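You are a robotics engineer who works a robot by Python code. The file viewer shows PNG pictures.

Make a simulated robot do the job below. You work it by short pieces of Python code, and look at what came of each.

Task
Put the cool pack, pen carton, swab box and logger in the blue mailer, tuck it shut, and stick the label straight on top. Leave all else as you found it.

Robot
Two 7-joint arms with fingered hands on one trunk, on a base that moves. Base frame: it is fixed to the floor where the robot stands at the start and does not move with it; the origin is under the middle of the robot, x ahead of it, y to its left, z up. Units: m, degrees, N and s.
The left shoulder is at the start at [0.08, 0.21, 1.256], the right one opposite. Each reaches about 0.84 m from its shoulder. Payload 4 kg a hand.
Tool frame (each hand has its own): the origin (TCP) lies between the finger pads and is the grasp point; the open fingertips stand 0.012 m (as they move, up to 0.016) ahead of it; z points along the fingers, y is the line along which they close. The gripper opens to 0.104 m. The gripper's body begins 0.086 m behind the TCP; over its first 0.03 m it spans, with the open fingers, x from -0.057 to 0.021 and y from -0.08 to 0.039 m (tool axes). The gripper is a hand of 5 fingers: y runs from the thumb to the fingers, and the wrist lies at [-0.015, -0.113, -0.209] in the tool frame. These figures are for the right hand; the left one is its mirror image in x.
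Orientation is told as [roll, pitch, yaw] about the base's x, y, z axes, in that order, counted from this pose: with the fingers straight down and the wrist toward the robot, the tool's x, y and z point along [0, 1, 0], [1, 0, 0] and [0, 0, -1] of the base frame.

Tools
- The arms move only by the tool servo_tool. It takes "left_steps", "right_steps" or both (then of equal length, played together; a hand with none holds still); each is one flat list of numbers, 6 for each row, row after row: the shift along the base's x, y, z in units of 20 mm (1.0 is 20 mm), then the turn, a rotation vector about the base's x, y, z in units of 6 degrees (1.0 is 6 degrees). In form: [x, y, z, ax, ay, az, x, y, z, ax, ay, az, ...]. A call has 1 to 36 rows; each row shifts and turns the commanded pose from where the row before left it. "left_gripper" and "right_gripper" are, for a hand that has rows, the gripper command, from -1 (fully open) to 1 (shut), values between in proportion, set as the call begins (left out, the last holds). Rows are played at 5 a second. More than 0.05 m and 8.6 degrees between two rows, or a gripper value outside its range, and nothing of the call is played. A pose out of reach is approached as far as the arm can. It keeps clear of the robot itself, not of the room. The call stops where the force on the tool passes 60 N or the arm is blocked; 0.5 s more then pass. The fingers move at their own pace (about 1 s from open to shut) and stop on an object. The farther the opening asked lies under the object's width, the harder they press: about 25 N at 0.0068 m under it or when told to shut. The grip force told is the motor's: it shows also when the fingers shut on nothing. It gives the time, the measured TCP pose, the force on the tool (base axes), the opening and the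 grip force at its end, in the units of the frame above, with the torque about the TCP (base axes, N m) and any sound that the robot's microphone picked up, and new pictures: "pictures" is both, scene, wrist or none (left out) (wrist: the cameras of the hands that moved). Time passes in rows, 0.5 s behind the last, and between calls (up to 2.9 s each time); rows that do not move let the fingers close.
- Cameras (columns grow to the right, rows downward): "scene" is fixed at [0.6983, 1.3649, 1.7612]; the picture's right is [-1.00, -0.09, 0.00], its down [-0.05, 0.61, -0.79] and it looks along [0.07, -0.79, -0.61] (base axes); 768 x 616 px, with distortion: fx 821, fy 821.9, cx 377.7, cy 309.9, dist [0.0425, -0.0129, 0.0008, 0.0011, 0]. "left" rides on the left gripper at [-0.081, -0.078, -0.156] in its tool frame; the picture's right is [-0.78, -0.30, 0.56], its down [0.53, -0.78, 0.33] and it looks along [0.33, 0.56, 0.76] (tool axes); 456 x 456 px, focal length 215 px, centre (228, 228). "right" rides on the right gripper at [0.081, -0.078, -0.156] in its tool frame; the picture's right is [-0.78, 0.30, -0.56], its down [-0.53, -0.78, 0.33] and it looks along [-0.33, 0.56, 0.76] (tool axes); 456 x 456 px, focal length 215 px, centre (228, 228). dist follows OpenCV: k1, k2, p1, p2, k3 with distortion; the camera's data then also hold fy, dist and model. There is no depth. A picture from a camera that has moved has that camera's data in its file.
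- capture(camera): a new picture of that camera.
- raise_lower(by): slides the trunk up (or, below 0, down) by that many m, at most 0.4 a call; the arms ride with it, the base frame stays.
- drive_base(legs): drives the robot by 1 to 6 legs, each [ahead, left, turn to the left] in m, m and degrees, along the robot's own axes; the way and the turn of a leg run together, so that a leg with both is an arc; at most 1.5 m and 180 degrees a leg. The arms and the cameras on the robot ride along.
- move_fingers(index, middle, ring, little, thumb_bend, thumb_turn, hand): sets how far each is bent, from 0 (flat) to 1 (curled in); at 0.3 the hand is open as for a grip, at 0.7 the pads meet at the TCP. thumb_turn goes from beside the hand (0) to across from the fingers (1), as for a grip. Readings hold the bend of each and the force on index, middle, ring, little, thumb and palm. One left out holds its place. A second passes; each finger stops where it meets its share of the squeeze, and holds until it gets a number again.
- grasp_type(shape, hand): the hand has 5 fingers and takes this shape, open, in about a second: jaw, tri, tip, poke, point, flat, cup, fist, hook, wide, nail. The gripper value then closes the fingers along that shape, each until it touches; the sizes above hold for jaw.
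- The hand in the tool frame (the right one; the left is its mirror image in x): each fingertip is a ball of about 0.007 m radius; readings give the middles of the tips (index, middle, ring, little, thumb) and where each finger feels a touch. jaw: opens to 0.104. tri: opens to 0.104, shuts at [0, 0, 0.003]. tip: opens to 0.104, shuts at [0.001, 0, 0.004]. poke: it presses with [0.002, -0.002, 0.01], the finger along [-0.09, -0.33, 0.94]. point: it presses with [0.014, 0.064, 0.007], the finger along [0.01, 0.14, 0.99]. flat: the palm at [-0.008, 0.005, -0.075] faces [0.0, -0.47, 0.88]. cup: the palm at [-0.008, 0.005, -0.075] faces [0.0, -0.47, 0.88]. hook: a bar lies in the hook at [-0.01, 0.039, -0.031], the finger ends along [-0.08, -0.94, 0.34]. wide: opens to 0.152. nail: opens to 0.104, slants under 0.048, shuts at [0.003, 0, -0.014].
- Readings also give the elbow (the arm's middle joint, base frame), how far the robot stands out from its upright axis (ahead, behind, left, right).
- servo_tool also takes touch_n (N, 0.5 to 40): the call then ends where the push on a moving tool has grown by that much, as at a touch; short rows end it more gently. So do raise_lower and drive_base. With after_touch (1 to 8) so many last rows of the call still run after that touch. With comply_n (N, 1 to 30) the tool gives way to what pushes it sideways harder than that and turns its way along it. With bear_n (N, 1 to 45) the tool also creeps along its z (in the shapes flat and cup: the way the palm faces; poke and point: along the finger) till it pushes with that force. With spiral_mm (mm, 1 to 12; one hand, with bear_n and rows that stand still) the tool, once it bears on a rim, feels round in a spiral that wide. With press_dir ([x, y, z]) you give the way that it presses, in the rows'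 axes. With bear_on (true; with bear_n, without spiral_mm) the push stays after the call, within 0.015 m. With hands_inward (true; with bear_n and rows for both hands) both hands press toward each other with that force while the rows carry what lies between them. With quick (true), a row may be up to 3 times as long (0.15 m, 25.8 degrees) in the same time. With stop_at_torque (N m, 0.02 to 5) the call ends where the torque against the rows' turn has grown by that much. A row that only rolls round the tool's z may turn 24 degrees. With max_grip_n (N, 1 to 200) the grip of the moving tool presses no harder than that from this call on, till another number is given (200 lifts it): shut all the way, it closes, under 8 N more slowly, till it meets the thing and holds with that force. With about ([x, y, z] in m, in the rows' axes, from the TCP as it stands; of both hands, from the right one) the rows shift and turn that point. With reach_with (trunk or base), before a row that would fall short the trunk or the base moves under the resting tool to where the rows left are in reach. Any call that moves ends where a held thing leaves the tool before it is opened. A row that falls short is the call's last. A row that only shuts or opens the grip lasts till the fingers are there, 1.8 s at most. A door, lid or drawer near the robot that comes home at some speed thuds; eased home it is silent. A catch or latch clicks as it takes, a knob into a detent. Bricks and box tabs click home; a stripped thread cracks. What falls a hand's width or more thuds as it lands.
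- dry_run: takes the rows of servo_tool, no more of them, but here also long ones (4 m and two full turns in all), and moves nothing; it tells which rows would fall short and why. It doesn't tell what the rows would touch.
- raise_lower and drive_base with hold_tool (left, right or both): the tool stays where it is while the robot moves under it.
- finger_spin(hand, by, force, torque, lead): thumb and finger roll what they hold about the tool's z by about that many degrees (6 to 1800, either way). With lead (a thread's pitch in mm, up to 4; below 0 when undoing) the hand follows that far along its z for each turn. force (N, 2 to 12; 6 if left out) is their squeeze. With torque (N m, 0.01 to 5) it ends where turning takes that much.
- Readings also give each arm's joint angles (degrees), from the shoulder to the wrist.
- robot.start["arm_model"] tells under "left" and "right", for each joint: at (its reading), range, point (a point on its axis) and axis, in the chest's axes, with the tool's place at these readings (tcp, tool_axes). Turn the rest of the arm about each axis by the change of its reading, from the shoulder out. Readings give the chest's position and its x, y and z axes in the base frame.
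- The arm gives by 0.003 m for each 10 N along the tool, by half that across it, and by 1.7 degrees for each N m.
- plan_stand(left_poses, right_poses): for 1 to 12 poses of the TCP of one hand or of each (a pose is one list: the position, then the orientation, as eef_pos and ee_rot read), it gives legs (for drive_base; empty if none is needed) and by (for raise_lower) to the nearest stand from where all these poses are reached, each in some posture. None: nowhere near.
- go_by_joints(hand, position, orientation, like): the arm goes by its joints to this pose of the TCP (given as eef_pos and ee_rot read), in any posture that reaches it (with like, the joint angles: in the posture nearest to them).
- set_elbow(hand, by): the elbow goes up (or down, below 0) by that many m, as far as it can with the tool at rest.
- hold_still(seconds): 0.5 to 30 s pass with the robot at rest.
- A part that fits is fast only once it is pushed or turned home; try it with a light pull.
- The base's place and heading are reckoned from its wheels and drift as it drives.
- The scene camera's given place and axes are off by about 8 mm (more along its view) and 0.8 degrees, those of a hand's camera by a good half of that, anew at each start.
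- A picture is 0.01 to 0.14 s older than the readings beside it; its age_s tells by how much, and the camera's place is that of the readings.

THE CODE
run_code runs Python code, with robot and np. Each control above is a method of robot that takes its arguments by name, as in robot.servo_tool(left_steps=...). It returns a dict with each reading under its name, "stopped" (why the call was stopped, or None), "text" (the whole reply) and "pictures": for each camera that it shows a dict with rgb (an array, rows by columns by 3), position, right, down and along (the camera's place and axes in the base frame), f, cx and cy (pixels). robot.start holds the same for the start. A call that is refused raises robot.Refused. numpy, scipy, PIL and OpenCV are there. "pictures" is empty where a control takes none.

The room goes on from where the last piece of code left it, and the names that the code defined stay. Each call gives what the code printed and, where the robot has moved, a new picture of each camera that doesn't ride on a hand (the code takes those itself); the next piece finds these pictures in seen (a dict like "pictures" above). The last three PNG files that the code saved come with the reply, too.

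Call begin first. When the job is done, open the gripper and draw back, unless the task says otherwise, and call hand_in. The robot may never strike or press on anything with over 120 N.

Request:
begin()

```text
The code runs in /workdir/runs/start0.
time_s: 0.0
left_eef_pos: [0.426, 0.1872, 1.0349]
left_ee_rot: [0.0, 0.1, 0.0]
left_contact_force: [0.7, 0.5, -1.2]
left_wrist_torque: [0.0, 0.0, 0.0]
left_grip_width: 0.1038
left_grip_force: 0.1
left_shape: jaw
left_bend: [0.3, 0.3, 0.3, 0.3, 0.3, 0.97]
left_finger forces: [0.0, 0.0, 0.1, 0.1, 0.1, 0.0]
left_fingertips: [[-0.0061, 0.0583, 0.0029], [0.0113, 0.0583, 0.0042], [0.0273, 0.0599, -0.0005], [0.0434, 0.057, -0.0189], [-0.0007, -0.0596, 0.0017]]
left_joint angles: [-1.3, 23.8, -0.4, 127.0, -1.0, -113.7, 1.0]
left_elbow: [0.1849, 0.2079, 0.9754]
right_eef_pos: [0.4437, -0.2161, 0.9998]
right_ee_rot: [0.0, 0.1, 0.0]
right_contact_force: [-0.2, 0.9, 0.8]
right_wrist_torque: [-0.01, 0.05, -0.02]
right_grip_width: 0.1036
right_grip_force: 0.0
right_shape: jaw
right_bend: [0.3, 0.3, 0.3, 0.3, 0.3, 0.97]
right_finger forces: [0.0, 0.0, 0.1, 0.0, 0.0, 0.0]
right_fingertips: [[0.0062, 0.0582, 0.0029], [-0.0118, 0.0591, 0.0043], [-0.0283, 0.0592, -0.0001], [-0.043, 0.0576, -0.0194], [-0.0001, -0.0585, 0.002]]
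right_joint angles: [1.2, 18.0, 4.1, 122.6, 2.2, -103.7, -4.3]
right_elbow: [0.1532, -0.2085, 0.9651]
trunk travel left (down, up): [-0.631, 0.209]
robot x, y, heading: [0.0001, -0.0007, -0.1]
stands out: [0.519, 0.27, 0.276, 0.279]
chest position: [0.0015, -0.0005, 1.256]
chest axes: [[1.0, 0.0, -0.002], [0.0, 1.0, 0.0], [0.002, 0.0, 1.0]]
at 0 s; pictures: scene
```

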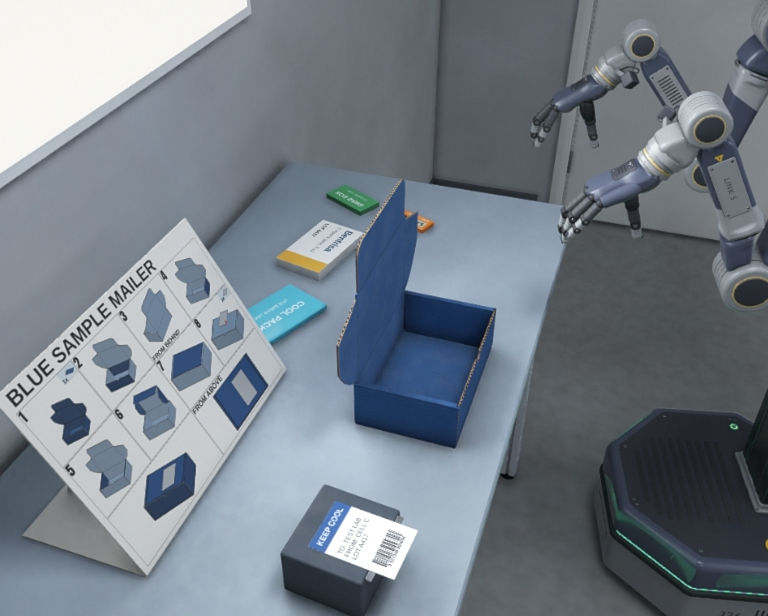

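```python
import numpy as np, cv2
from PIL import Image
print(robot.start.keys())
print(robot.start['arm_model'])
def save(p,name,scale=1,crop=None):
    im=p['rgb']
    if crop: im=im[crop[1]:crop[3],crop[0]:crop[2]]
    im=cv2.resize(im,None,fx=scale,fy=scale,interpolation=cv2.INTER_CUBIC)
    Image.fromarray(im).save(name)
P={}
for c in ['scene','left','right']:
    r=robot.capture(camera=c)
    P[c]=r['pictures'][c]
    print(c,{k:v for k,v in P[c].items() if k!='rgb'})
save(P['left'],'l.png',2);save(P['right'],'r.png',2)
save(P['scene'],'s.png',3,(0,200,300,590))
```

```text
dict_keys(['stopped', 'text', 'time_s', 'left_eef_pos', 'left_ee_rot', 'left_contact_force', 'left_wrist_torque', 'left_grip_width', 'left_grip_force', 'left_shape', 'left_bend', 'left_finger forces', 'left_fingertips', 'left_joint angles', 'left_elbow', 'right_eef_pos', 'right_ee_rot', 'right_contact_force', 'right_wrist_torque', 'right_grip_width', 'right_grip_force', 'right_shape', 'right_bend', 'right_finger forces', 'right_fingertips', 'right_joint angles', 'right_elbow', 'trunk travel left (down, up)', 'robot x, y, heading', 'stands out', 'chest position', 'chest axes', 'pictures', 'arm_model'])
{'left': {'at': [-1.35, 23.77, -0.37, 126.99, -0.98, -113.71, 1.05], 'range': [[-107.0, 107.0], [-66.0, 124.0], [-147.0, 147.0], [2.0, 147.0], [-164.0, 164.0], [-115.0, 115.0], [-172.0, 172.0]], 'point': [[0.0773, 0.2101, 0.0702], [0.0774, 0.2101, 0.0002], [0.1139, 0.2092, -0.082], [0.1806, 0.2078, -0.2822], [0.2098, 0.2067, -0.1886], [0.3091, 0.2033, -0.0103], [0.3514, 0.2033, -0.0661]], 'axis': [[-0.002, 0.0, 1.0], [-0.0235, -0.9997, 0.0], [-0.4049, 0.0095, 0.9143], [-0.0295, -0.9996, -0.0026], [-0.4864, 0.0166, -0.8736], [-0.0145, -0.9998, -0.011], [-0.6042, 0.0, 0.7968]], 'slides': [False, False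, False, False, False, False, False], 'tcp': [0.4232, 0.1882, -0.2192], 'tool_axes': [[0.0, 1.0, -0.0001], [1.0, 0.0, 0.003], [0.003, -0.0001, -1.0]]}, 'right': {'at': [1.25, 18.03, 4.09, 122.65, 2.16, -103.72, -4.34], 'range': [[-107.0, 107.0], [-66.0, 124.0], [-147.0, 147.0], [2.0, 147.0], [-164.0, 164.0], [-115.0, 115.0], [-172.0, 172.0]], 'point': [[0.0773, -0.2099, 0.0703], [0.0774, -0.2099, 0.0003], [0.1055, -0.2106, -0.0853], [0.1519, -0.2101, -0.291], [0.1968, -0.2161, -0.204], [0.3251, -0.2312, -0.0461], [0.3674, -0.2311, -0.1019]], 'axis': [[0.002, 0.0, -1.0], [-0.0218, -0.9998, 0.0], [0.3114, -0.0068, -0.9503], [-0.0895, -0.9957, -0.0222], [0.6286, -0.0738, 0.7743], [-0.0603, -0.9971, -0.0461], [0.6042, 0.0003, -0.7968]], 'slides': [False, False, False, False, False, False, False], 'tcp': [0.4392, -0.2161, -0.255], 'tool_axes': [[0.0, 1.0, 0.0004], [1.0, 0.0, 0.003], [0.003, 0.0004, -1.0]]}}
scene {'position': array([0.6983, 1.3649, 1.7612]), 'right': array([-0.9962, -0.0876,  0.    ]), 'down': array([-0.0533,  0.606 , -0.7937]), 'along': array([ 0.0696, -0.7906, -0.6083]), 'f': 821.0, 'cx': 377.7, 'cy': 309.9, 'fy': 821.9, 'dist': array([ 0.0425, -0.0129,  0.0008,  0.0011,  0.    ]), 'model': 'radial', 'age_s': 0.105}
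left {'position': array([0.3494, 0.1063, 1.1905]), 'right': array([-0.297 , -0.7762, -0.5562]), 'down': array([-0.778 ,  0.5344, -0.3304]), 'along': array([ 0.5537,  0.3346, -0.7626]), 'f': 215.3, 'cx': 228.0, 'cy': 228.0, 'age_s': 0.033}
right {'position': array([ 0.3655, -0.1349,  1.1555]), 'right': array([ 0.2977, -0.7765,  0.5553]), 'down': array([-0.7771, -0.5351, -0.3314]), 'along': array([ 0.5545, -0.3329, -0.7628]), 'f': 215.3, 'cx': 228.0, 'cy': 228.0, 'age_s': 0.031}
at 0 s; pictures: l.png, r.png, s.png
```

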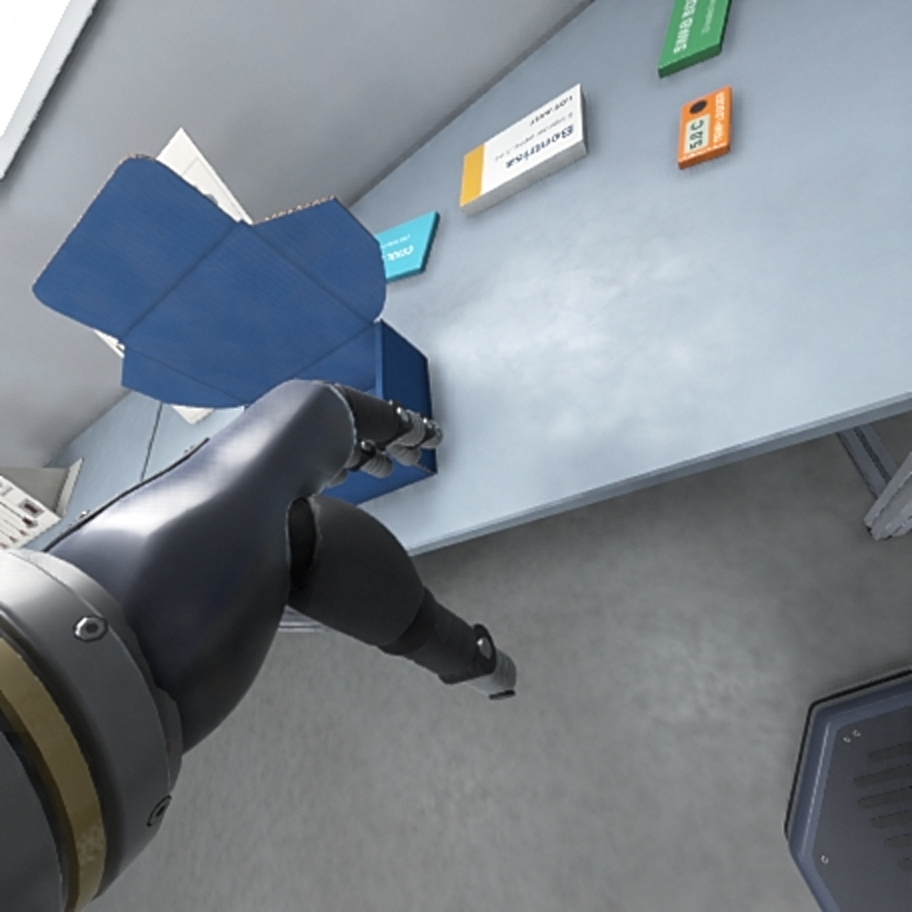

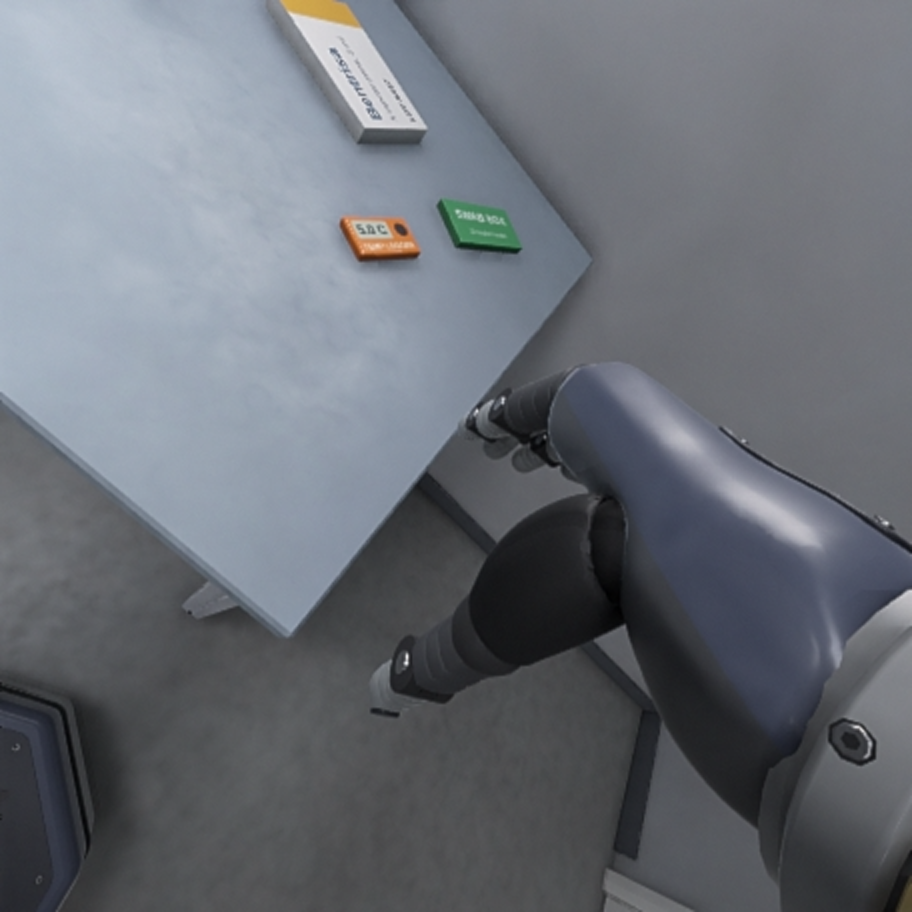

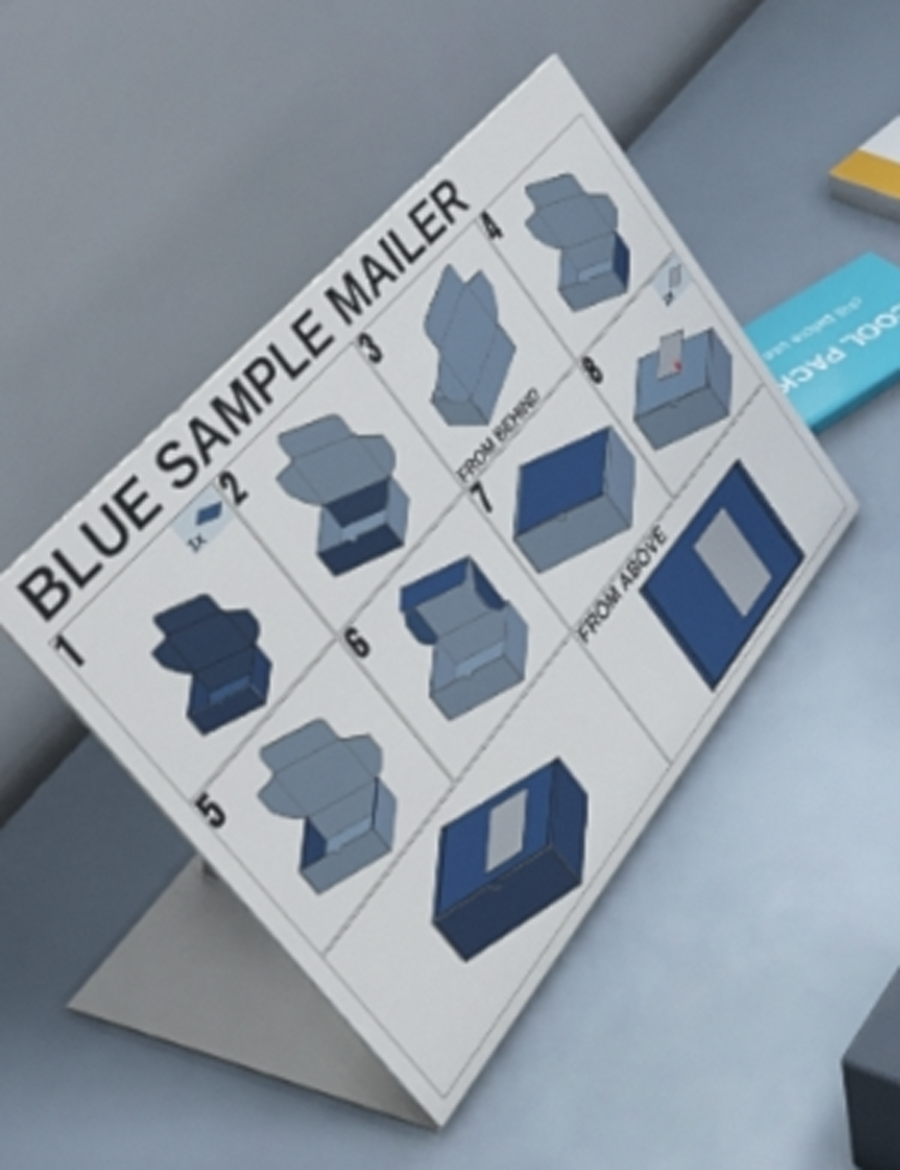

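```python
save(P['scene'],'s.png',3,(240,160,540,470))
save(P['scene'],'s2.png',5,(260,460,440,616))
def ray(p,u,v):
    if 'dist' in p:
        K=np.array([[p['f'],0,p['cx']],[0,p['fy'],p['cy']],[0,0,1]])
        x,y=cv2.undistortPoints(np.array([[[u,v]]],float),K,np.array(p['dist']))[0,0]
    else:
        x=(u-p['cx'])/p['f'];y=(v-p['cy'])/p['f']
    d=p['along']+x*p['right']+y*p['down']
    return np.array(p['position']),d/np.linalg.norm(d)
def onz(p,u,v,z):
    o,d=ray(p,u,v);return o+d*(z-o[2])/d[2]
def tri(*obs):
    A=np.zeros((3,3));b=np.zeros(3);R=[ray(*o) for o in obs]
    for o,d in R:
        M=np.eye(3)-np.outer(d,d);A+=M;b+=M@o
    X=np.linalg.solve(A,b)
    return X,[round(float(np.linalg.norm(np.cross(X-o,d))),4) for o,d in R]
def proj(p,X):
    X=np.array(X,float);v=X-p['position'];x=v@p['right']/(v@p['along']);y=v@p['down']/(v@p['along'])
    if 'dist' in p:
        k1,k2,p1,p2,k3=p['dist'];r2=x*x+y*y;k=1+k1*r2+k2*r2*r2
        x,y=x*k+2*p1*x*y+p2*(r2+2*x*x),y*k+p1*(r2+2*y*y)+2*p2*x*y
        return np.array([p['cx']+p['f']*x,p['cy']+p['fy']*y])
    return np.array([p['cx']+p['f']*x,p['cy']+p['f']*y])
np.set_printoptions(precision=4,suppress=True,linewidth=160)
S,L,R=P['scene'],P['left'],P['right']
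print('table corner far',tri((S,288,163),(R,591/2,259/2)))
print('table corner near',tri((S,563,205),(R,288/2,630/2)))
print('logger dot',tri((L,698/2,107/2),(R,401/2,229/2)))
print('carton',tri((L,581/2,85/2),(R,426/2,129/2),(S,322,220)))
print('box corner',tri((L,380/2,320/2),(S,405,291)))
print('box corner',tri((L,437/2,472/2),(S,490,345)))
```

```text
table corner far (array([ 1.0638, -0.3659,  0.8521]), [0.0008, 0.0008])
table corner near (array([ 0.4176, -0.2064,  0.8571]), [0.0193, 0.0193])
logger dot (array([ 0.7686, -0.1132,  0.8633]), [0.0044, 0.0044])
carton (array([ 0.9365, -0.0731,  0.8724]), [0.0103, 0.0046, 0.0075])
box corner (array([0.7471, 0.2435, 0.9356]), [0.0062, 0.0062])
box corner (array([0.596 , 0.2776, 0.8573]), [0.007, 0.007])
at 0 s; pictures: s.png, s2.png
```

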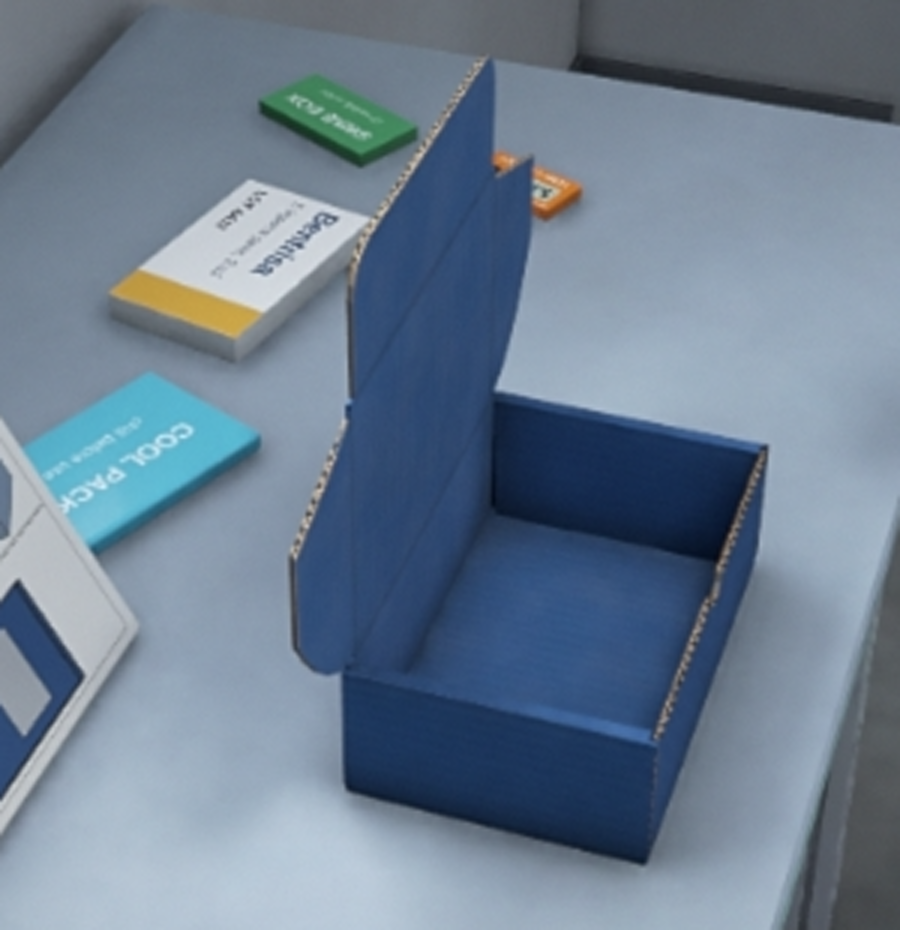

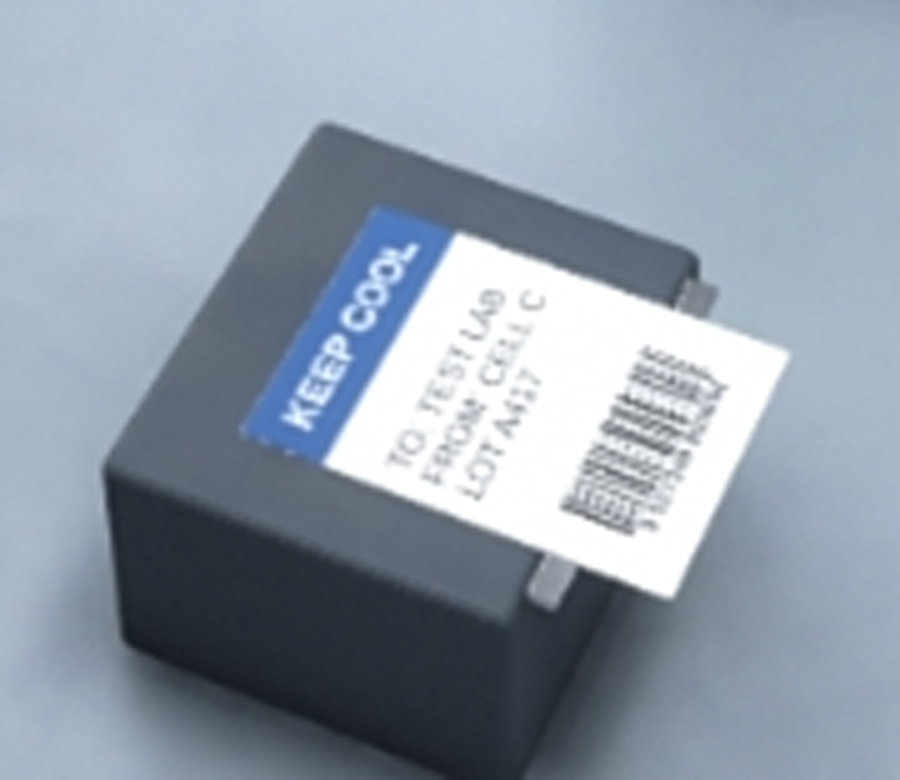

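```python
def c3(u,v): return (240+u/3,160+v/3)
for n,uv,z in [('box bl back bottom',c3(346,788),.85),('box front left bottom',c3(645,862),.85),('front right bottom',c3(757,550),.85),
 ('top back left',c3(345,672),.93),('top front left',c3(657,740),.93),('top front right',c3(766,446),.93),('top back right',c3(497,392),.93),
 ('cool1',c3(150,374),.865),('cool2',c3(260,435),.865),('cool3',c3(95,540),.865),
 ('carton1',c3(110,293),.872),('carton2',c3(238,337),.872),('carton3',c3(248,180),.872),('carton4',c3(370,217),.872),
 ('swab1',c3(260,101),.865),('swab2',c3(314,75),.865),('swab3',c3(416,125),.865),('swab4',c3(360,153),.865),
 ('log',c3(582,188),.86),('log',c3(545,210),.86),
 ('table edge',(563,205),.85),('table edge',(465,600),.85),
 ('disp bottom',(260+125/5,460+645/5),.85),('disp top',(260+105/5,460+468/5),.92),
 ('label',(260+380/5,460+205/5),.92),('label',(260+790/5,460+353/5),.92),('label',(260+670/5,460+600/5),.92),('label',(260+243/5,460+435/5),.92),
 ('card',(286,371),.85),('card',(147,576),.85)]:
    print(n,onz(S,*uv,z))
print(robot.start['text'])
```

```text
box bl back bottom [0.8119 0.4688 0.85  ]
box front left bottom [0.6579 0.5066 0.85  ]
front right bottom [0.5966 0.2579 0.85  ]
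top back left [0.8112 0.468  0.93  ]
top front left [0.6567 0.5024 0.93  ]
top front right [0.5985 0.264  0.93  ]
top back right [0.7503 0.2264 0.93  ]
cool1 [0.9709 0.1373 0.865 ]
cool2 [0.8941 0.1937 0.865 ]
cool3 [0.9743 0.3003 0.865 ]
carton1 [1.01   0.0605 0.872 ]
carton2 [0.9204 0.1025 0.872 ]
carton3 [ 0.9408 -0.0861  0.872 ]
carton4 [ 0.8518 -0.0458  0.872 ]
swab1 [ 0.9495 -0.2082  0.865 ]
swab2 [ 0.9147 -0.2504  0.865 ]
swab3 [ 0.8325 -0.1835  0.865 ]
swab4 [ 0.8687 -0.1408  0.865 ]
log [ 0.7103 -0.1154  0.86  ]
log [ 0.7347 -0.0843  0.86  ]
table edge [ 0.433  -0.2292  0.85  ]
table edge [0.6426 0.7613 0.85  ]
disp bottom [0.8684 0.7658 0.85  ]
disp top [0.8688 0.7644 0.92  ]
label [0.8127 0.6794 0.92  ]
label [0.7052 0.7163 0.92  ]
label [0.7299 0.7889 0.92  ]
label [0.837  0.7522 0.92  ]
card [0.9398 0.3601 0.85  ]
card [1.0472 0.7618 0.85  ]
time_s: 0.0
left_eef_pos: [0.426, 0.1872, 1.0349]
left_ee_rot: [0.0, 0.1, 0.0]
left_contact_force: [0.7, 0.5, -1.2]
left_wrist_torque: [0.0, 0.0, 0.0]
left_grip_width: 0.1038
left_grip_force: 0.1
left_shape: jaw
left_bend: [0.3, 0.3, 0.3, 0.3, 0.3, 0.97]
left_finger forces: [0.0, 0.0, 0.1, 0.1, 0.1, 0.0]
left_fingertips: [[-0.0061, 0.0583, 0.0029], [0.0113, 0.0583, 0.0042], [0.0273, 0.0599, -0.0005], [0.0434, 0.057, -0.0189], [-0.0007, -0.0596, 0.0017]]
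left_joint angles: [-1.3, 23.8, -0.4, 127.0, -1.0, -113.7, 1.0]
left_elbow: [0.1849, 0.2079, 0.9754]
right_eef_pos: [0.4437, -0.2161, 0.9998]
right_ee_rot: [0.0, 0.1, 0.0]
right_contact_force: [-0.2, 0.9, 0.8]
right_wrist_torque: [-0.01, 0.05, -0.02]
right_grip_width: 0.1036
right_grip_force: 0.0
right_shape: jaw
right_bend: [0.3, 0.3, 0.3, 0.3, 0.3, 0.97]
right_finger forces: [0.0, 0.0, 0.1, 0.0, 0.0, 0.0]
right_fingertips: [[0.0062, 0.0582, 0.0029], [-0.0118, 0.0591, 0.0043], [-0.0283, 0.0592, -0.0001], [-0.043, 0.0576, -0.0194], [-0.0001, -0.0585, 0.002]]
right_joint angles: [1.2, 18.0, 4.1, 122.6, 2.2, -103.7, -4.3]
right_elbow: [0.1532, -0.2085, 0.9651]
trunk travel left (down, up): [-0.631, 0.209]
robot x, y, heading: [0.0001, -0.0007, -0.1]
stands out: [0.519, 0.27, 0.276, 0.279]
chest position: [0.0015, -0.0005, 1.256]
chest axes: [[1.0, 0.0, -0.002], [0.0, 1.0, 0.0], [0.002, 0.0, 1.0]]
at 0 s; pictures: none, as the robot has not moved
```

```python
src=np.float32([[-4,396],[185,218],[286,371],[147,576]])
W,H=1200,850
M=cv2.getPerspectiveTransform(src,np.float32([[0,0],[W,0],[W,H],[0,H]]))
Image.fromarray(cv2.warpPerspective(S['rgb'],M,(W,H),flags=cv2.INTER_CUBIC)).save('card.png')
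```

```text
at 0 s; pictures: card.png
```

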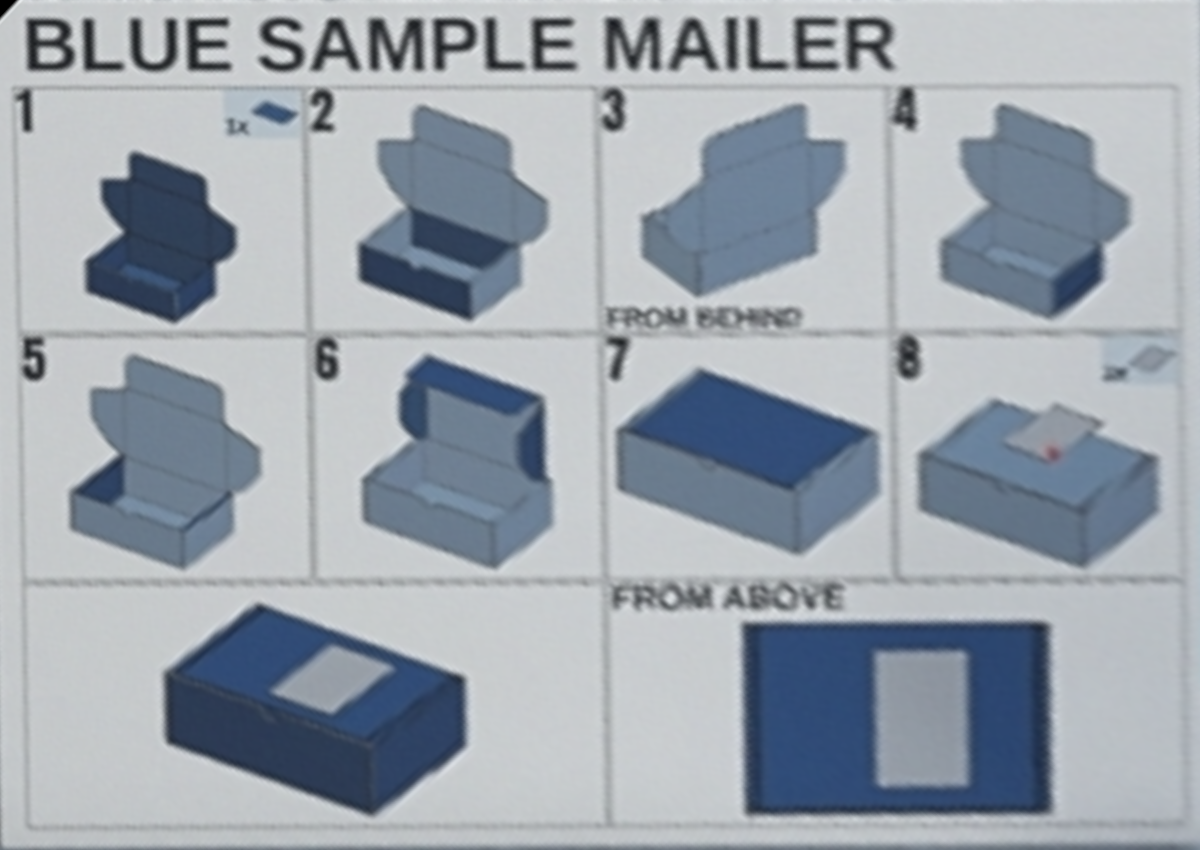

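```python
from scipy.spatial.transform import Rotation as Ro, Slerp
R0=np.array([[0,1,0],[1,0,0],[0,0,-1.]]).T
def rpy2R(r): return Ro.from_euler('xyz',r,degrees=True).as_matrix()@R0
def R2rpy(R): return Ro.from_matrix(R@R0.T).as_euler('xyz',degrees=True)
ST=dict(robot.start)
def upd(r):
    for k,v in r.items():
        if k not in('pictures',): ST[k]=v
    return r
def pose(h): return np.array(ST[h+'_eef_pos'],float),rpy2R(ST[h+'_ee_rot'])
def show(r=None,hs=('left','right'),f=False):
    if r is not None and r.get('stopped'): print('STOPPED:',r['stopped'])
    if r is not None:
        for l in r['text'].split('\n'):
            if not any(l.startswith(k) for k in ('left_','right_','time_s','trunk travel','robot x','stands out','chest ','at ')): print('  |',l)
    for h in hs:
        print(h,'pos',ST[h+'_eef_pos'],'rot',ST[h+'_ee_rot'],'F',ST[h+'_contact_force'],'w',ST[h+'_grip_width'],'gf',ST[h+'_grip_force'],'elb',ST[h+'_elbow'],'q',ST[h+'_joint angles'])
        if f: print('   ff',ST[h+'_finger forces'],'bend',ST[h+'_bend'],'tips',ST[h+'_fingertips'])
def seg(p0,Ra,p1,Rb,n=None,step=0.035,ang=7):
    rv=Ro.from_matrix(Rb@Ra.T).as_rotvec(degrees=True)
    d=np.array(p1)-p0
    if n is None: n=max(1,int(np.ceil(max(np.linalg.norm(d)/step,np.linalg.norm(rv)/ang))))
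    return [list(d/n/0.02)+list(rv/n/6)]*n
def path(h,wps,step=0.035,ang=7,start=None):
    p,Rm=start if start is not None else pose(h);rows=[]
    for w in wps:
        p1=np.array(w[0],float) if w[0] is not None else p
        R1=Rm if (len(w)<2 or w[1] is None) else (np.array(w[1]) if np.ndim(w[1])==2 else rpy2R(w[1]))
        rows+=seg(p,Rm,p1,R1,step=step,ang=ang);p,Rm=p1,R1
    return rows
def flat(rows): return [float(x) for r in rows for x in r]
def mv(h,*wps,step=0.035,ang=7,grip=None,q=False,f=False,hold=0,**kw):
    rows=path(h,wps,step,ang)+[[0]*6]*hold
    while rows:
        a={h+'_steps':flat(rows[:36])};rows=rows[36:]
        if grip is not None: a[h+'_gripper']=grip
        r=upd(robot.servo_tool(**a,**kw))
        if r['stopped']: break
    if not q or r['stopped']: show(r,(h,),f)
    return r
def dry(h,*wps):
    rows=path(h,wps,0.1,20)
    r=robot.dry_run(**{h+'_steps':flat(rows)});print(r['text']);return r
def cap(c): return robot.capture(camera=c)['pictures'][c]
r=upd(robot.raise_lower(by=0.19));show(r)
r=upd(robot.drive_base(legs=[[0.05,0.22,-12.5]]));show(r);print(r['text'][-300:])
L1,R1=cap('left'),cap('right');save(L1,'l.png',2);save(R1,'r.png',2)
```

```text
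left pos [0.4294, 0.1875, 1.224] rot [0.0, 0.1, 0.0] F [0.8, 0.4, 0.4] w 0.1038 gf 0.1 elb [0.1832, 0.2064, 1.1602] q [-1.3, 23.9, -0.5, 126.9, -1.0, -113.8, 1.2]
right pos [0.4443, -0.2165, 1.1885] rot [0.0, 0.1, 0.0] F [-0.6, -0.2, 0.2] w 0.1036 gf 0.2 elb [0.1559, -0.2109, 1.1489] q [1.3, 18.2, 4.0, 122.6, 2.1, -103.9, -4.3]
left pos [0.5314, 0.3077, 1.2246] rot [-0.1, 0.1, -12.0] F [0.7, -0.3, -0.4] w 0.1038 gf 0.1 elb [0.2952, 0.3757, 1.1629] q [-1.3, 23.9, -0.5, 127.0, -1.0, -113.9, 1.1]
right pos [0.4613, -0.0916, 1.1893] rot [-0.1, 0.1, -12.1] F [1.1, 0.8, -0.3] w 0.1036 gf 0.1 elb [0.1808, -0.0289, 1.1546] q [1.3, 18.2, 4.0, 122.7, 2.1, -104.0, -4.3]
right_elbow: [0.1808, -0.0289, 1.1546]
trunk travel left (down, up): [-0.821, 0.019]
robot x, y, heading: [0.0748, 0.2131, -12.2]
stands out: [0.52, 0.27, 0.278, 0.277]
chest position: [0.0755, 0.2126, 1.4462]
chest axes: [[0.9776, -0.2103, -0.0025], [0.2103, 0.9776, -0.0014], [0.0027, 0.0008, 1.0]]
at 5 s; pictures: scene, l.png, r.png
```

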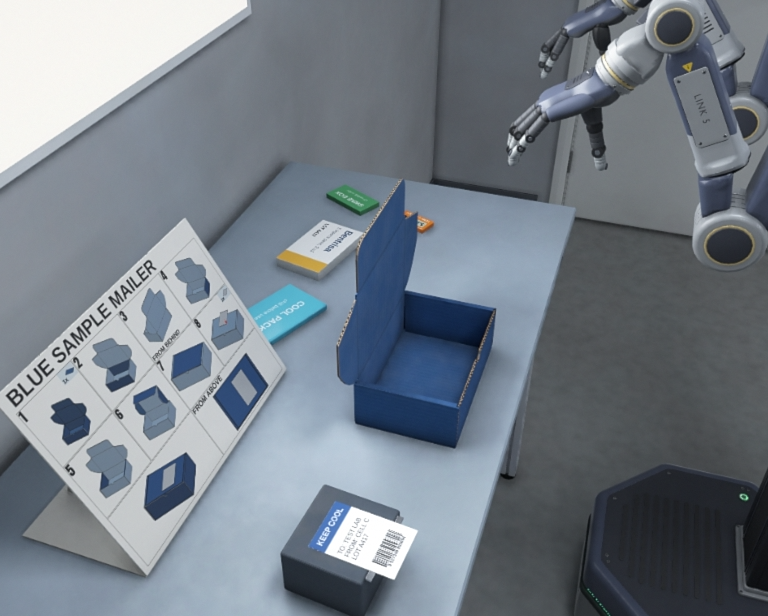

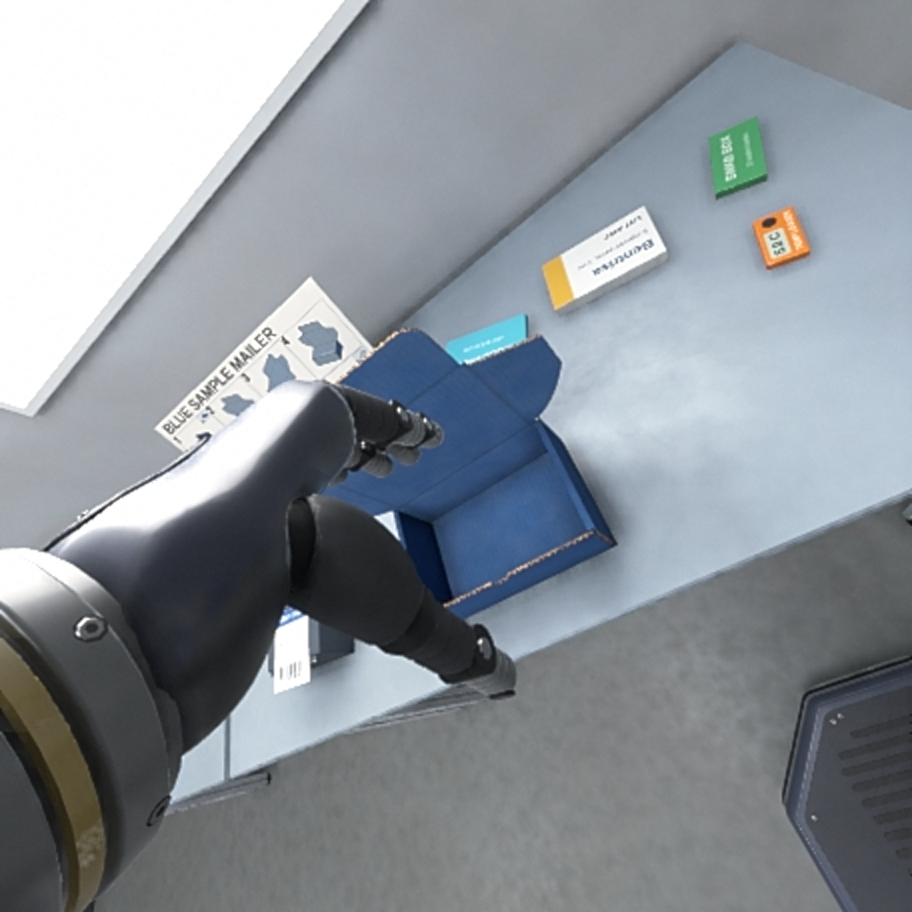

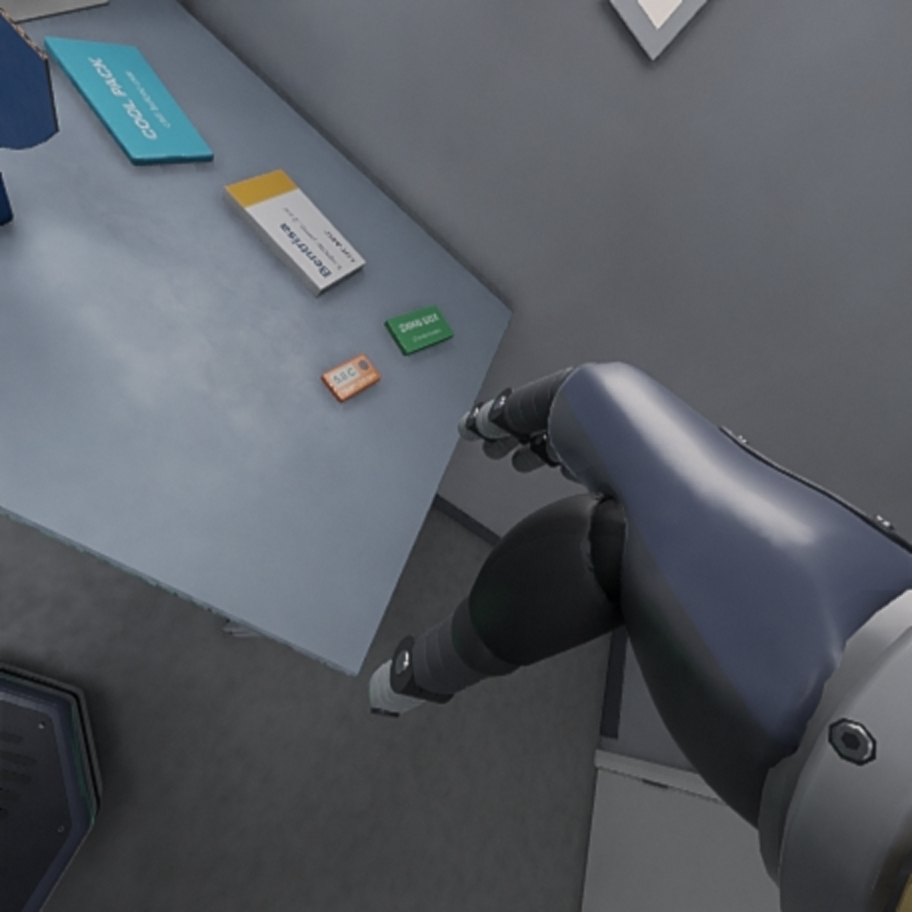

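```python
def h2(p,u,v,s=2): return (p,(u+.5)/s-.5,(v+.5)/s-.5)
def rect(name,p,pts,z,s=2):
    X=np.array([onz(*h2(p,*q,s),z) for q in pts]);c=X.mean(0)
    e=[X[(i+1)%4]-X[i] for i in range(4)]
    print(name,'c',c,'sides',[round(float(np.linalg.norm(k)),4) for k in e],'hd',[round(float(np.degrees(np.arctan2(k[1],k[0]))),1) for k in e]);print(X);return X
rect('cool',R1,[(45,38),(135,45),(213,154),(133,158)],.863)
rect('carton',R1,[(224,186),(281,169),(364,261),(319,289)],.872)
rect('carton',L1,[(542,266),(644,207),(668,250),(556,308)],.872)
rect('swab',R1,[(386,319),(438,305),(454,335),(405,352)],.865)
rect('swab',L1,[(708,138),(758,117),(767,174),(716,192)],.865)
rect('log',R1,[(320,377),(363,354),(381,376),(340,400)],.862)
rect('log',L1,[(751,219),(793,206),(809,250),(767,266)],.862)
print(tri(h2(L1,644,207),h2(R1,364,261)))
print(tri(h2(L1,542,266),h2(R1,281,169)))
print(tri(h2(L1,527,314),h2(R1,213,154)))
print(tri(h2(L1,769,222),h2(R1,363,365)))
print(tri(h2(L1,739,41),h2(R1,512,314)))
print('leg',onz(S,508,474,0.0), onz(*h2(L1,268,778),0.0))
print('table edge',onz(*h2(R1,357,672),.85),onz(*h2(R1,0,505),.85),onz(*h2(L1,230,778),.85))
```

```text
cool c [0.9881 0.2526 0.863 ] sides [0.0998, 0.1639, 0.0994, 0.1601] hd [-33.5, -127.0, 144.2, 53.1]
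[[0.9952 0.3449 0.863 ]
 [1.0784 0.2898 0.863 ]
 [0.9797 0.1589 0.863 ]
 [0.899  0.217  0.863 ]]
carton c [0.936  0.0315 0.872 ] sides [0.1009, 0.1651, 0.1034, 0.1676] hd [-25.9, -116.4, 155.5, 62.8]
[[ 0.9281  0.1277  0.872 ]
 [ 1.0189  0.0837  0.872 ]
 [ 0.9455 -0.0642  0.872 ]
 [ 0.8515 -0.0213  0.872 ]]
carton c [0.9243 0.0299 0.872 ] sides [0.1615, 0.0967, 0.1616, 0.0961] hd [-116.4, 155.8, 63.4, -24.3]
[[ 1.0041  0.0824  0.872 ]
 [ 0.9324 -0.0622  0.872 ]
 [ 0.8442 -0.0226  0.872 ]
 [ 0.9165  0.1219  0.872 ]]
swab c [ 0.8932 -0.1803  0.865 ] sides [0.1153, 0.0572, 0.1125, 0.0569] hd [-41.9, -137.0, 138.0, 45.8]
[[ 0.8706 -0.1218  0.865 ]
 [ 0.9564 -0.1988  0.865 ]
 [ 0.9146 -0.2379  0.865 ]
 [ 0.831  -0.1626  0.865 ]]
swab c [ 0.884  -0.1734  0.865 ] sides [0.0583, 0.1052, 0.0554, 0.1051] hd [-132.9, 138.8, 47.0, -39.7]
[[ 0.9438 -0.1861  0.865 ]
 [ 0.9042 -0.2288  0.865 ]
 [ 0.8251 -0.1595  0.865 ]
 [ 0.8629 -0.119   0.865 ]]
log c [ 0.7512 -0.0996  0.862 ] sides [0.0784, 0.0387, 0.0777, 0.0379] hd [-33.7, -122.1, 145.7, 59.1]
[[ 0.7285 -0.0616  0.862 ]
 [ 0.7938 -0.1051  0.862 ]
 [ 0.7733 -0.1378  0.862 ]
 [ 0.7091 -0.0941  0.862 ]]
log c [ 0.7496 -0.0971  0.862 ] sides [0.0416, 0.0707, 0.0399, 0.0783] hd [-133.0, 144.4, 57.6, -34.6]
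[[ 0.7943 -0.1033  0.862 ]
 [ 0.7659 -0.1337  0.862 ]
 [ 0.7084 -0.0926  0.862 ]
 [ 0.7298 -0.0589  0.862 ]]
(array([ 0.9329, -0.0619,  0.8774]), [0.0043, 0.0043])
(array([1.0017, 0.0829, 0.8799]), [0.0044, 0.0044])
(array([0.9537, 0.1541, 0.8779]), [0.0054, 0.0054])
(array([ 0.7756, -0.1092,  0.8605]), [0.0017, 0.0017])
(array([ 1.073 , -0.3684,  0.839 ]), [0.0035, 0.0035])
leg [ 0.4719 -0.2071  0.    ] [1.0278 2.0931 0.    ]
table edge [ 0.4051 -0.2011  0.85  ] [0.4872 0.1403 0.85  ] [0.71   1.0486 0.85  ]
at 5 s; pictures: none, as the robot has not moved
```

```python
from scipy.optimize import least_squares
AM=robot.start['arm_model']
def fk(h,q,chest=None):
    m=AM[h];T=np.eye(4);pts=[]
    for i in range(7):
        a=np.array(m['axis'][i]);a=a/np.linalg.norm(a);p=np.array(m['point'][i])
        pts.append(T[:3,:3]@p+T[:3,3])
        Rr=Ro.from_rotvec(a*np.radians(q[i]-m['at'][i])).as_matrix()
        Ti=np.eye(4);Ti[:3,:3]=Rr;Ti[:3,3]=p-Rr@p;T=T@Ti
    p=T[:3,:3]@np.array(m['tcp'])+T[:3,3];Rm=T[:3,:3]@np.array(m['tool_axes']).T
    if chest is None: chest=(np.array(ST['chest position']),np.array(ST['chest axes']).T)
    c,C=chest
    return c+C@p,C@Rm,np.array([c+C@x for x in pts])
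def Rz(a): return Ro.from_euler('z',a,degrees=True).as_matrix()
def ik(h,p,Rm,q0=None,chest=None,w=0.0003):
    m=AM[h];q0=np.array(ST[h+'_joint angles'] if q0 is None else q0,float)
    lo,hi=np.array(m['range']).T
    def f(q):
        pp,RR,_=fk(h,q,chest)
        return np.r_[(pp-p)*10,Ro.from_matrix(RR@Rm.T).as_rotvec()*2,(q-q0)*w]
    s=least_squares(f,np.clip(q0,lo+2,hi-2),bounds=(lo+1,hi-1))
    pp,RR,pts=fk(h,s.x,chest)
    return s.x,np.linalg.norm(pp-p),np.degrees(np.linalg.norm(Ro.from_matrix(RR@Rm.T).as_rotvec())),pts
print(fk('right',ST['right_joint angles']))
TH=-12.2
U=Rz(TH)[:,0];V=Rz(TH)[:,1]
def uv(u,v,z=0): return U*u+V*v+np.array([0,0,z])
def touv(p): return np.array([p@U,p@V,p[2]])
def chk(h,p,rpy,chest):
    q,e,ea,pts=ik(h,np.array(p),rpy2R(rpy),chest=chest)
    print(h,np.round(p,3),rpy,'err',round(e,4),round(ea,1),'q',np.round(q),'elb',pts[3].round(3),'wr',pts[5].round(3))
for z in (1.44,1.32):
  ch=(uv(.30,.36,z),Rz(TH));print(ch[0])
  chk('right',[.965,.23,.875],[0,0,50],ch)
  chk('right',[.75,.03,.875],[0,0,50],ch)
  chk('right',[.925,.03,.865],[0,0,-26],ch)
  chk('right',[.885,-.175,.865],[0,0,47],ch)
  chk('right',[.75,-.1,.865],[0,0,57],ch)
  chk('right',[.70,.365,.87],[0,0,-14],ch)
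  chk('right',[.70,.365,1.0],[0,0,-14],ch)
  chk('left',uv(.55,.76,z-.25),[0,-20,-50],ch)
```

```text
(array([ 0.4584, -0.0912,  1.1912]), array([[ 0.2108,  0.9775, -0.0009],
       [ 0.9775, -0.2108, -0.0014],
       [-0.0016, -0.0006, -1.    ]]), array([[ 0.1071, -0.0088,  1.5166],
       [ 0.107 , -0.0089,  1.4466],
       [ 0.1344, -0.0156,  1.361 ],
       [ 0.1798, -0.0253,  1.1553],
       [ 0.2224, -0.0404,  1.2424],
       [ 0.3445, -0.0817,  1.4005],
       [ 0.3857, -0.0906,  1.3446]]))
[0.3693 0.2885 1.44  ]
right [0.965 0.23  0.875] [0, 0, 50] err 0.0136 2.8 q [-21.  53.  22.   3.  24. -32. -76.] elb [0.625 0.109 1.244] wr [0.882 0.136 1.09 ]
right [0.75  0.03  0.875] [0, 0, 50] err 0.0 0.0 q [  6.   8.   8.  67.  37. -70. -88.] elb [0.423 0.062 1.14 ] wr [ 0.688 -0.067  1.084]
right [0.925 0.03  0.865] [0, 0, -26] err 0.0001 0.0 q [-11.  29.  -2.  38. -25. -37.  43.] elb [0.531 0.064 1.169] wr [0.816 0.066 1.074]
right [ 0.885 -0.175  0.865] [0, 0, 47] err 0.0255 7.0 q [  25.   53.   23.    3.   22.  -54. -111.] elb [ 0.588 -0.065  1.245] wr [ 0.786 -0.232  1.092]
right [ 0.75  -0.1    0.865] [0, 0, 57] err 0.0001 0.0 q [  24.   27.   12.   42.   31.  -80. -112.] elb [0.499 0.001 1.164] wr [ 0.701 -0.203  1.074]
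right [0.7   0.365 0.87 ] [0, 0, -14] err 0.0 0.0 q [-54.  18. -26.  56. -31. -70.  92.] elb [0.464 0.112 1.15 ] wr [0.586 0.378 1.079]
right [0.7   0.365 1.   ] [0, 0, -14] err 0.0 0.0 q [-51.  18. -27.  81. -28. -90.  77.] elb [0.467 0.108 1.15 ] wr [0.586 0.378 1.209]
left [0.698 0.627 1.19 ] [0, -20, -50] err 0.0 0.0 q [ -46.  -39.  111.  106.  100. -101.  -66.] elb [0.376 0.625 1.204] wr [0.595 0.773 1.348]
[0.3693 0.2885 1.32  ]
right [0.965 0.23  0.875] [0, 0, 50] err 0.0001 0.0 q [-21.  47.   4.  35.  27. -58. -54.] elb [0.605 0.1   1.102] wr [0.903 0.133 1.084]
right [0.75  0.03  0.875] [0, 0, 50] err 0.0 0.0 q [  7.   8.   7.  90.  35. -88. -74.] elb [0.424 0.062 1.021] wr [ 0.689 -0.067  1.084]
right [0.925 0.03  0.865] [0, 0, -26] err 0.0 0.0 q [-11.  27.  -2.  65. -17. -59.  31.] elb [0.517 0.064 1.043] wr [0.816 0.066 1.074]
right [ 0.885 -0.175  0.865] [0, 0, 47] err 0.0001 0.0 q [ 24.  58.  16.  15.  24. -75. -99.] elb [ 0.6   -0.073  1.145] wr [ 0.818 -0.268  1.074]
right [ 0.75  -0.1    0.865] [0, 0, 57] err 0.0 0.0 q [ 23.  24.  10.  69.  32. -99. -98.] elb [0.49  0.008 1.039] wr [ 0.701 -0.203  1.074]
right [0.7   0.365 0.87 ] [0, 0, -14] err 0.0 0.0 q [-51.  18. -27.  80. -28. -88.  78.] elb [0.466 0.107 1.029] wr [0.586 0.378 1.079]
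right [0.7   0.365 1.   ] [0, 0, -14] err 0.0 0.0 q [ -54.   27.  -23.   94.  -27. -109.   66.] elb [0.498 0.142 1.046] wr [0.586 0.378 1.209]
left [0.698 0.627 1.07 ] [0, -20, -50] err 0.0 0.0 q [ -46.  -39.  111.  106.  100. -101.  -66.] elb [0.376 0.625 1.084] wr [0.595 0.773 1.228]
at 5 s; pictures: none, as the robot has not moved
```

```python
def rel(a,l,z):
    x,y,th=ST['robot x, y, heading'];return np.array([x,y,0])+Rz(th)@np.array([a,l,z])
mv('left',(rel(.36,.42,1.26),[0,-25,-35]))
def goto(u,v,th,**kw):
    x,y,t=ST['robot x, y, heading'];d=Rz(-t)@(uv(u,v)-np.array([x,y,0]))
    legs=[[float(d[0]),float(d[1]),0.]]
    if abs(th-t)>1: legs.append([0,0,float(th-t)])
    r=upd(robot.drive_base(legs=legs,**kw));show(r);x,y,t=ST['robot x, y, heading'];print('base',touv(np.array([x,y,0])),t,ST['chest position']);return r
goto(.29,.33,TH)
L2,R2=cap('left'),cap('right');save(L2,'l.png',2);save(R2,'r.png',2)
```

```text
| left joints allow a turn about the tool's z of: [160.0, -90.0]
left pos [0.5109, 0.5471, 1.2607] rot [0.1, -25.1, -35.1] F [-0.3, -0.1, 0.3] w 0.1038 gf 0.1 elb [0.2808, 0.4949, 1.1763] q [61.9, 28.4, 10.5, 108.4, 68.6, -115.8, -49.6]
left pos [0.7857, 0.5957, 1.2625] rot [0.2, -25.0, -34.8] F [-0.5, 0.6, 0.0] w 0.1038 gf 0.0 elb [0.5552, 0.5405, 1.1712] q [62.0, 28.4, 10.6, 108.6, 68.7, -116.0, -49.4]
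right pos [0.7376, -0.0439, 1.1913] rot [-0.1, -0.1, -11.8] F [-0.1, -0.4, 0.5] w 0.1036 gf 0.1 elb [0.4584, 0.0207, 1.1527] q [1.3, 18.2, 4.0, 122.8, 2.2, -104.0, -4.3]
base [0.288  0.3273 0.    ] -12.1 [0.3507, 0.2588, 1.4459]
at 10 s; pictures: scene, l.png, r.png
```

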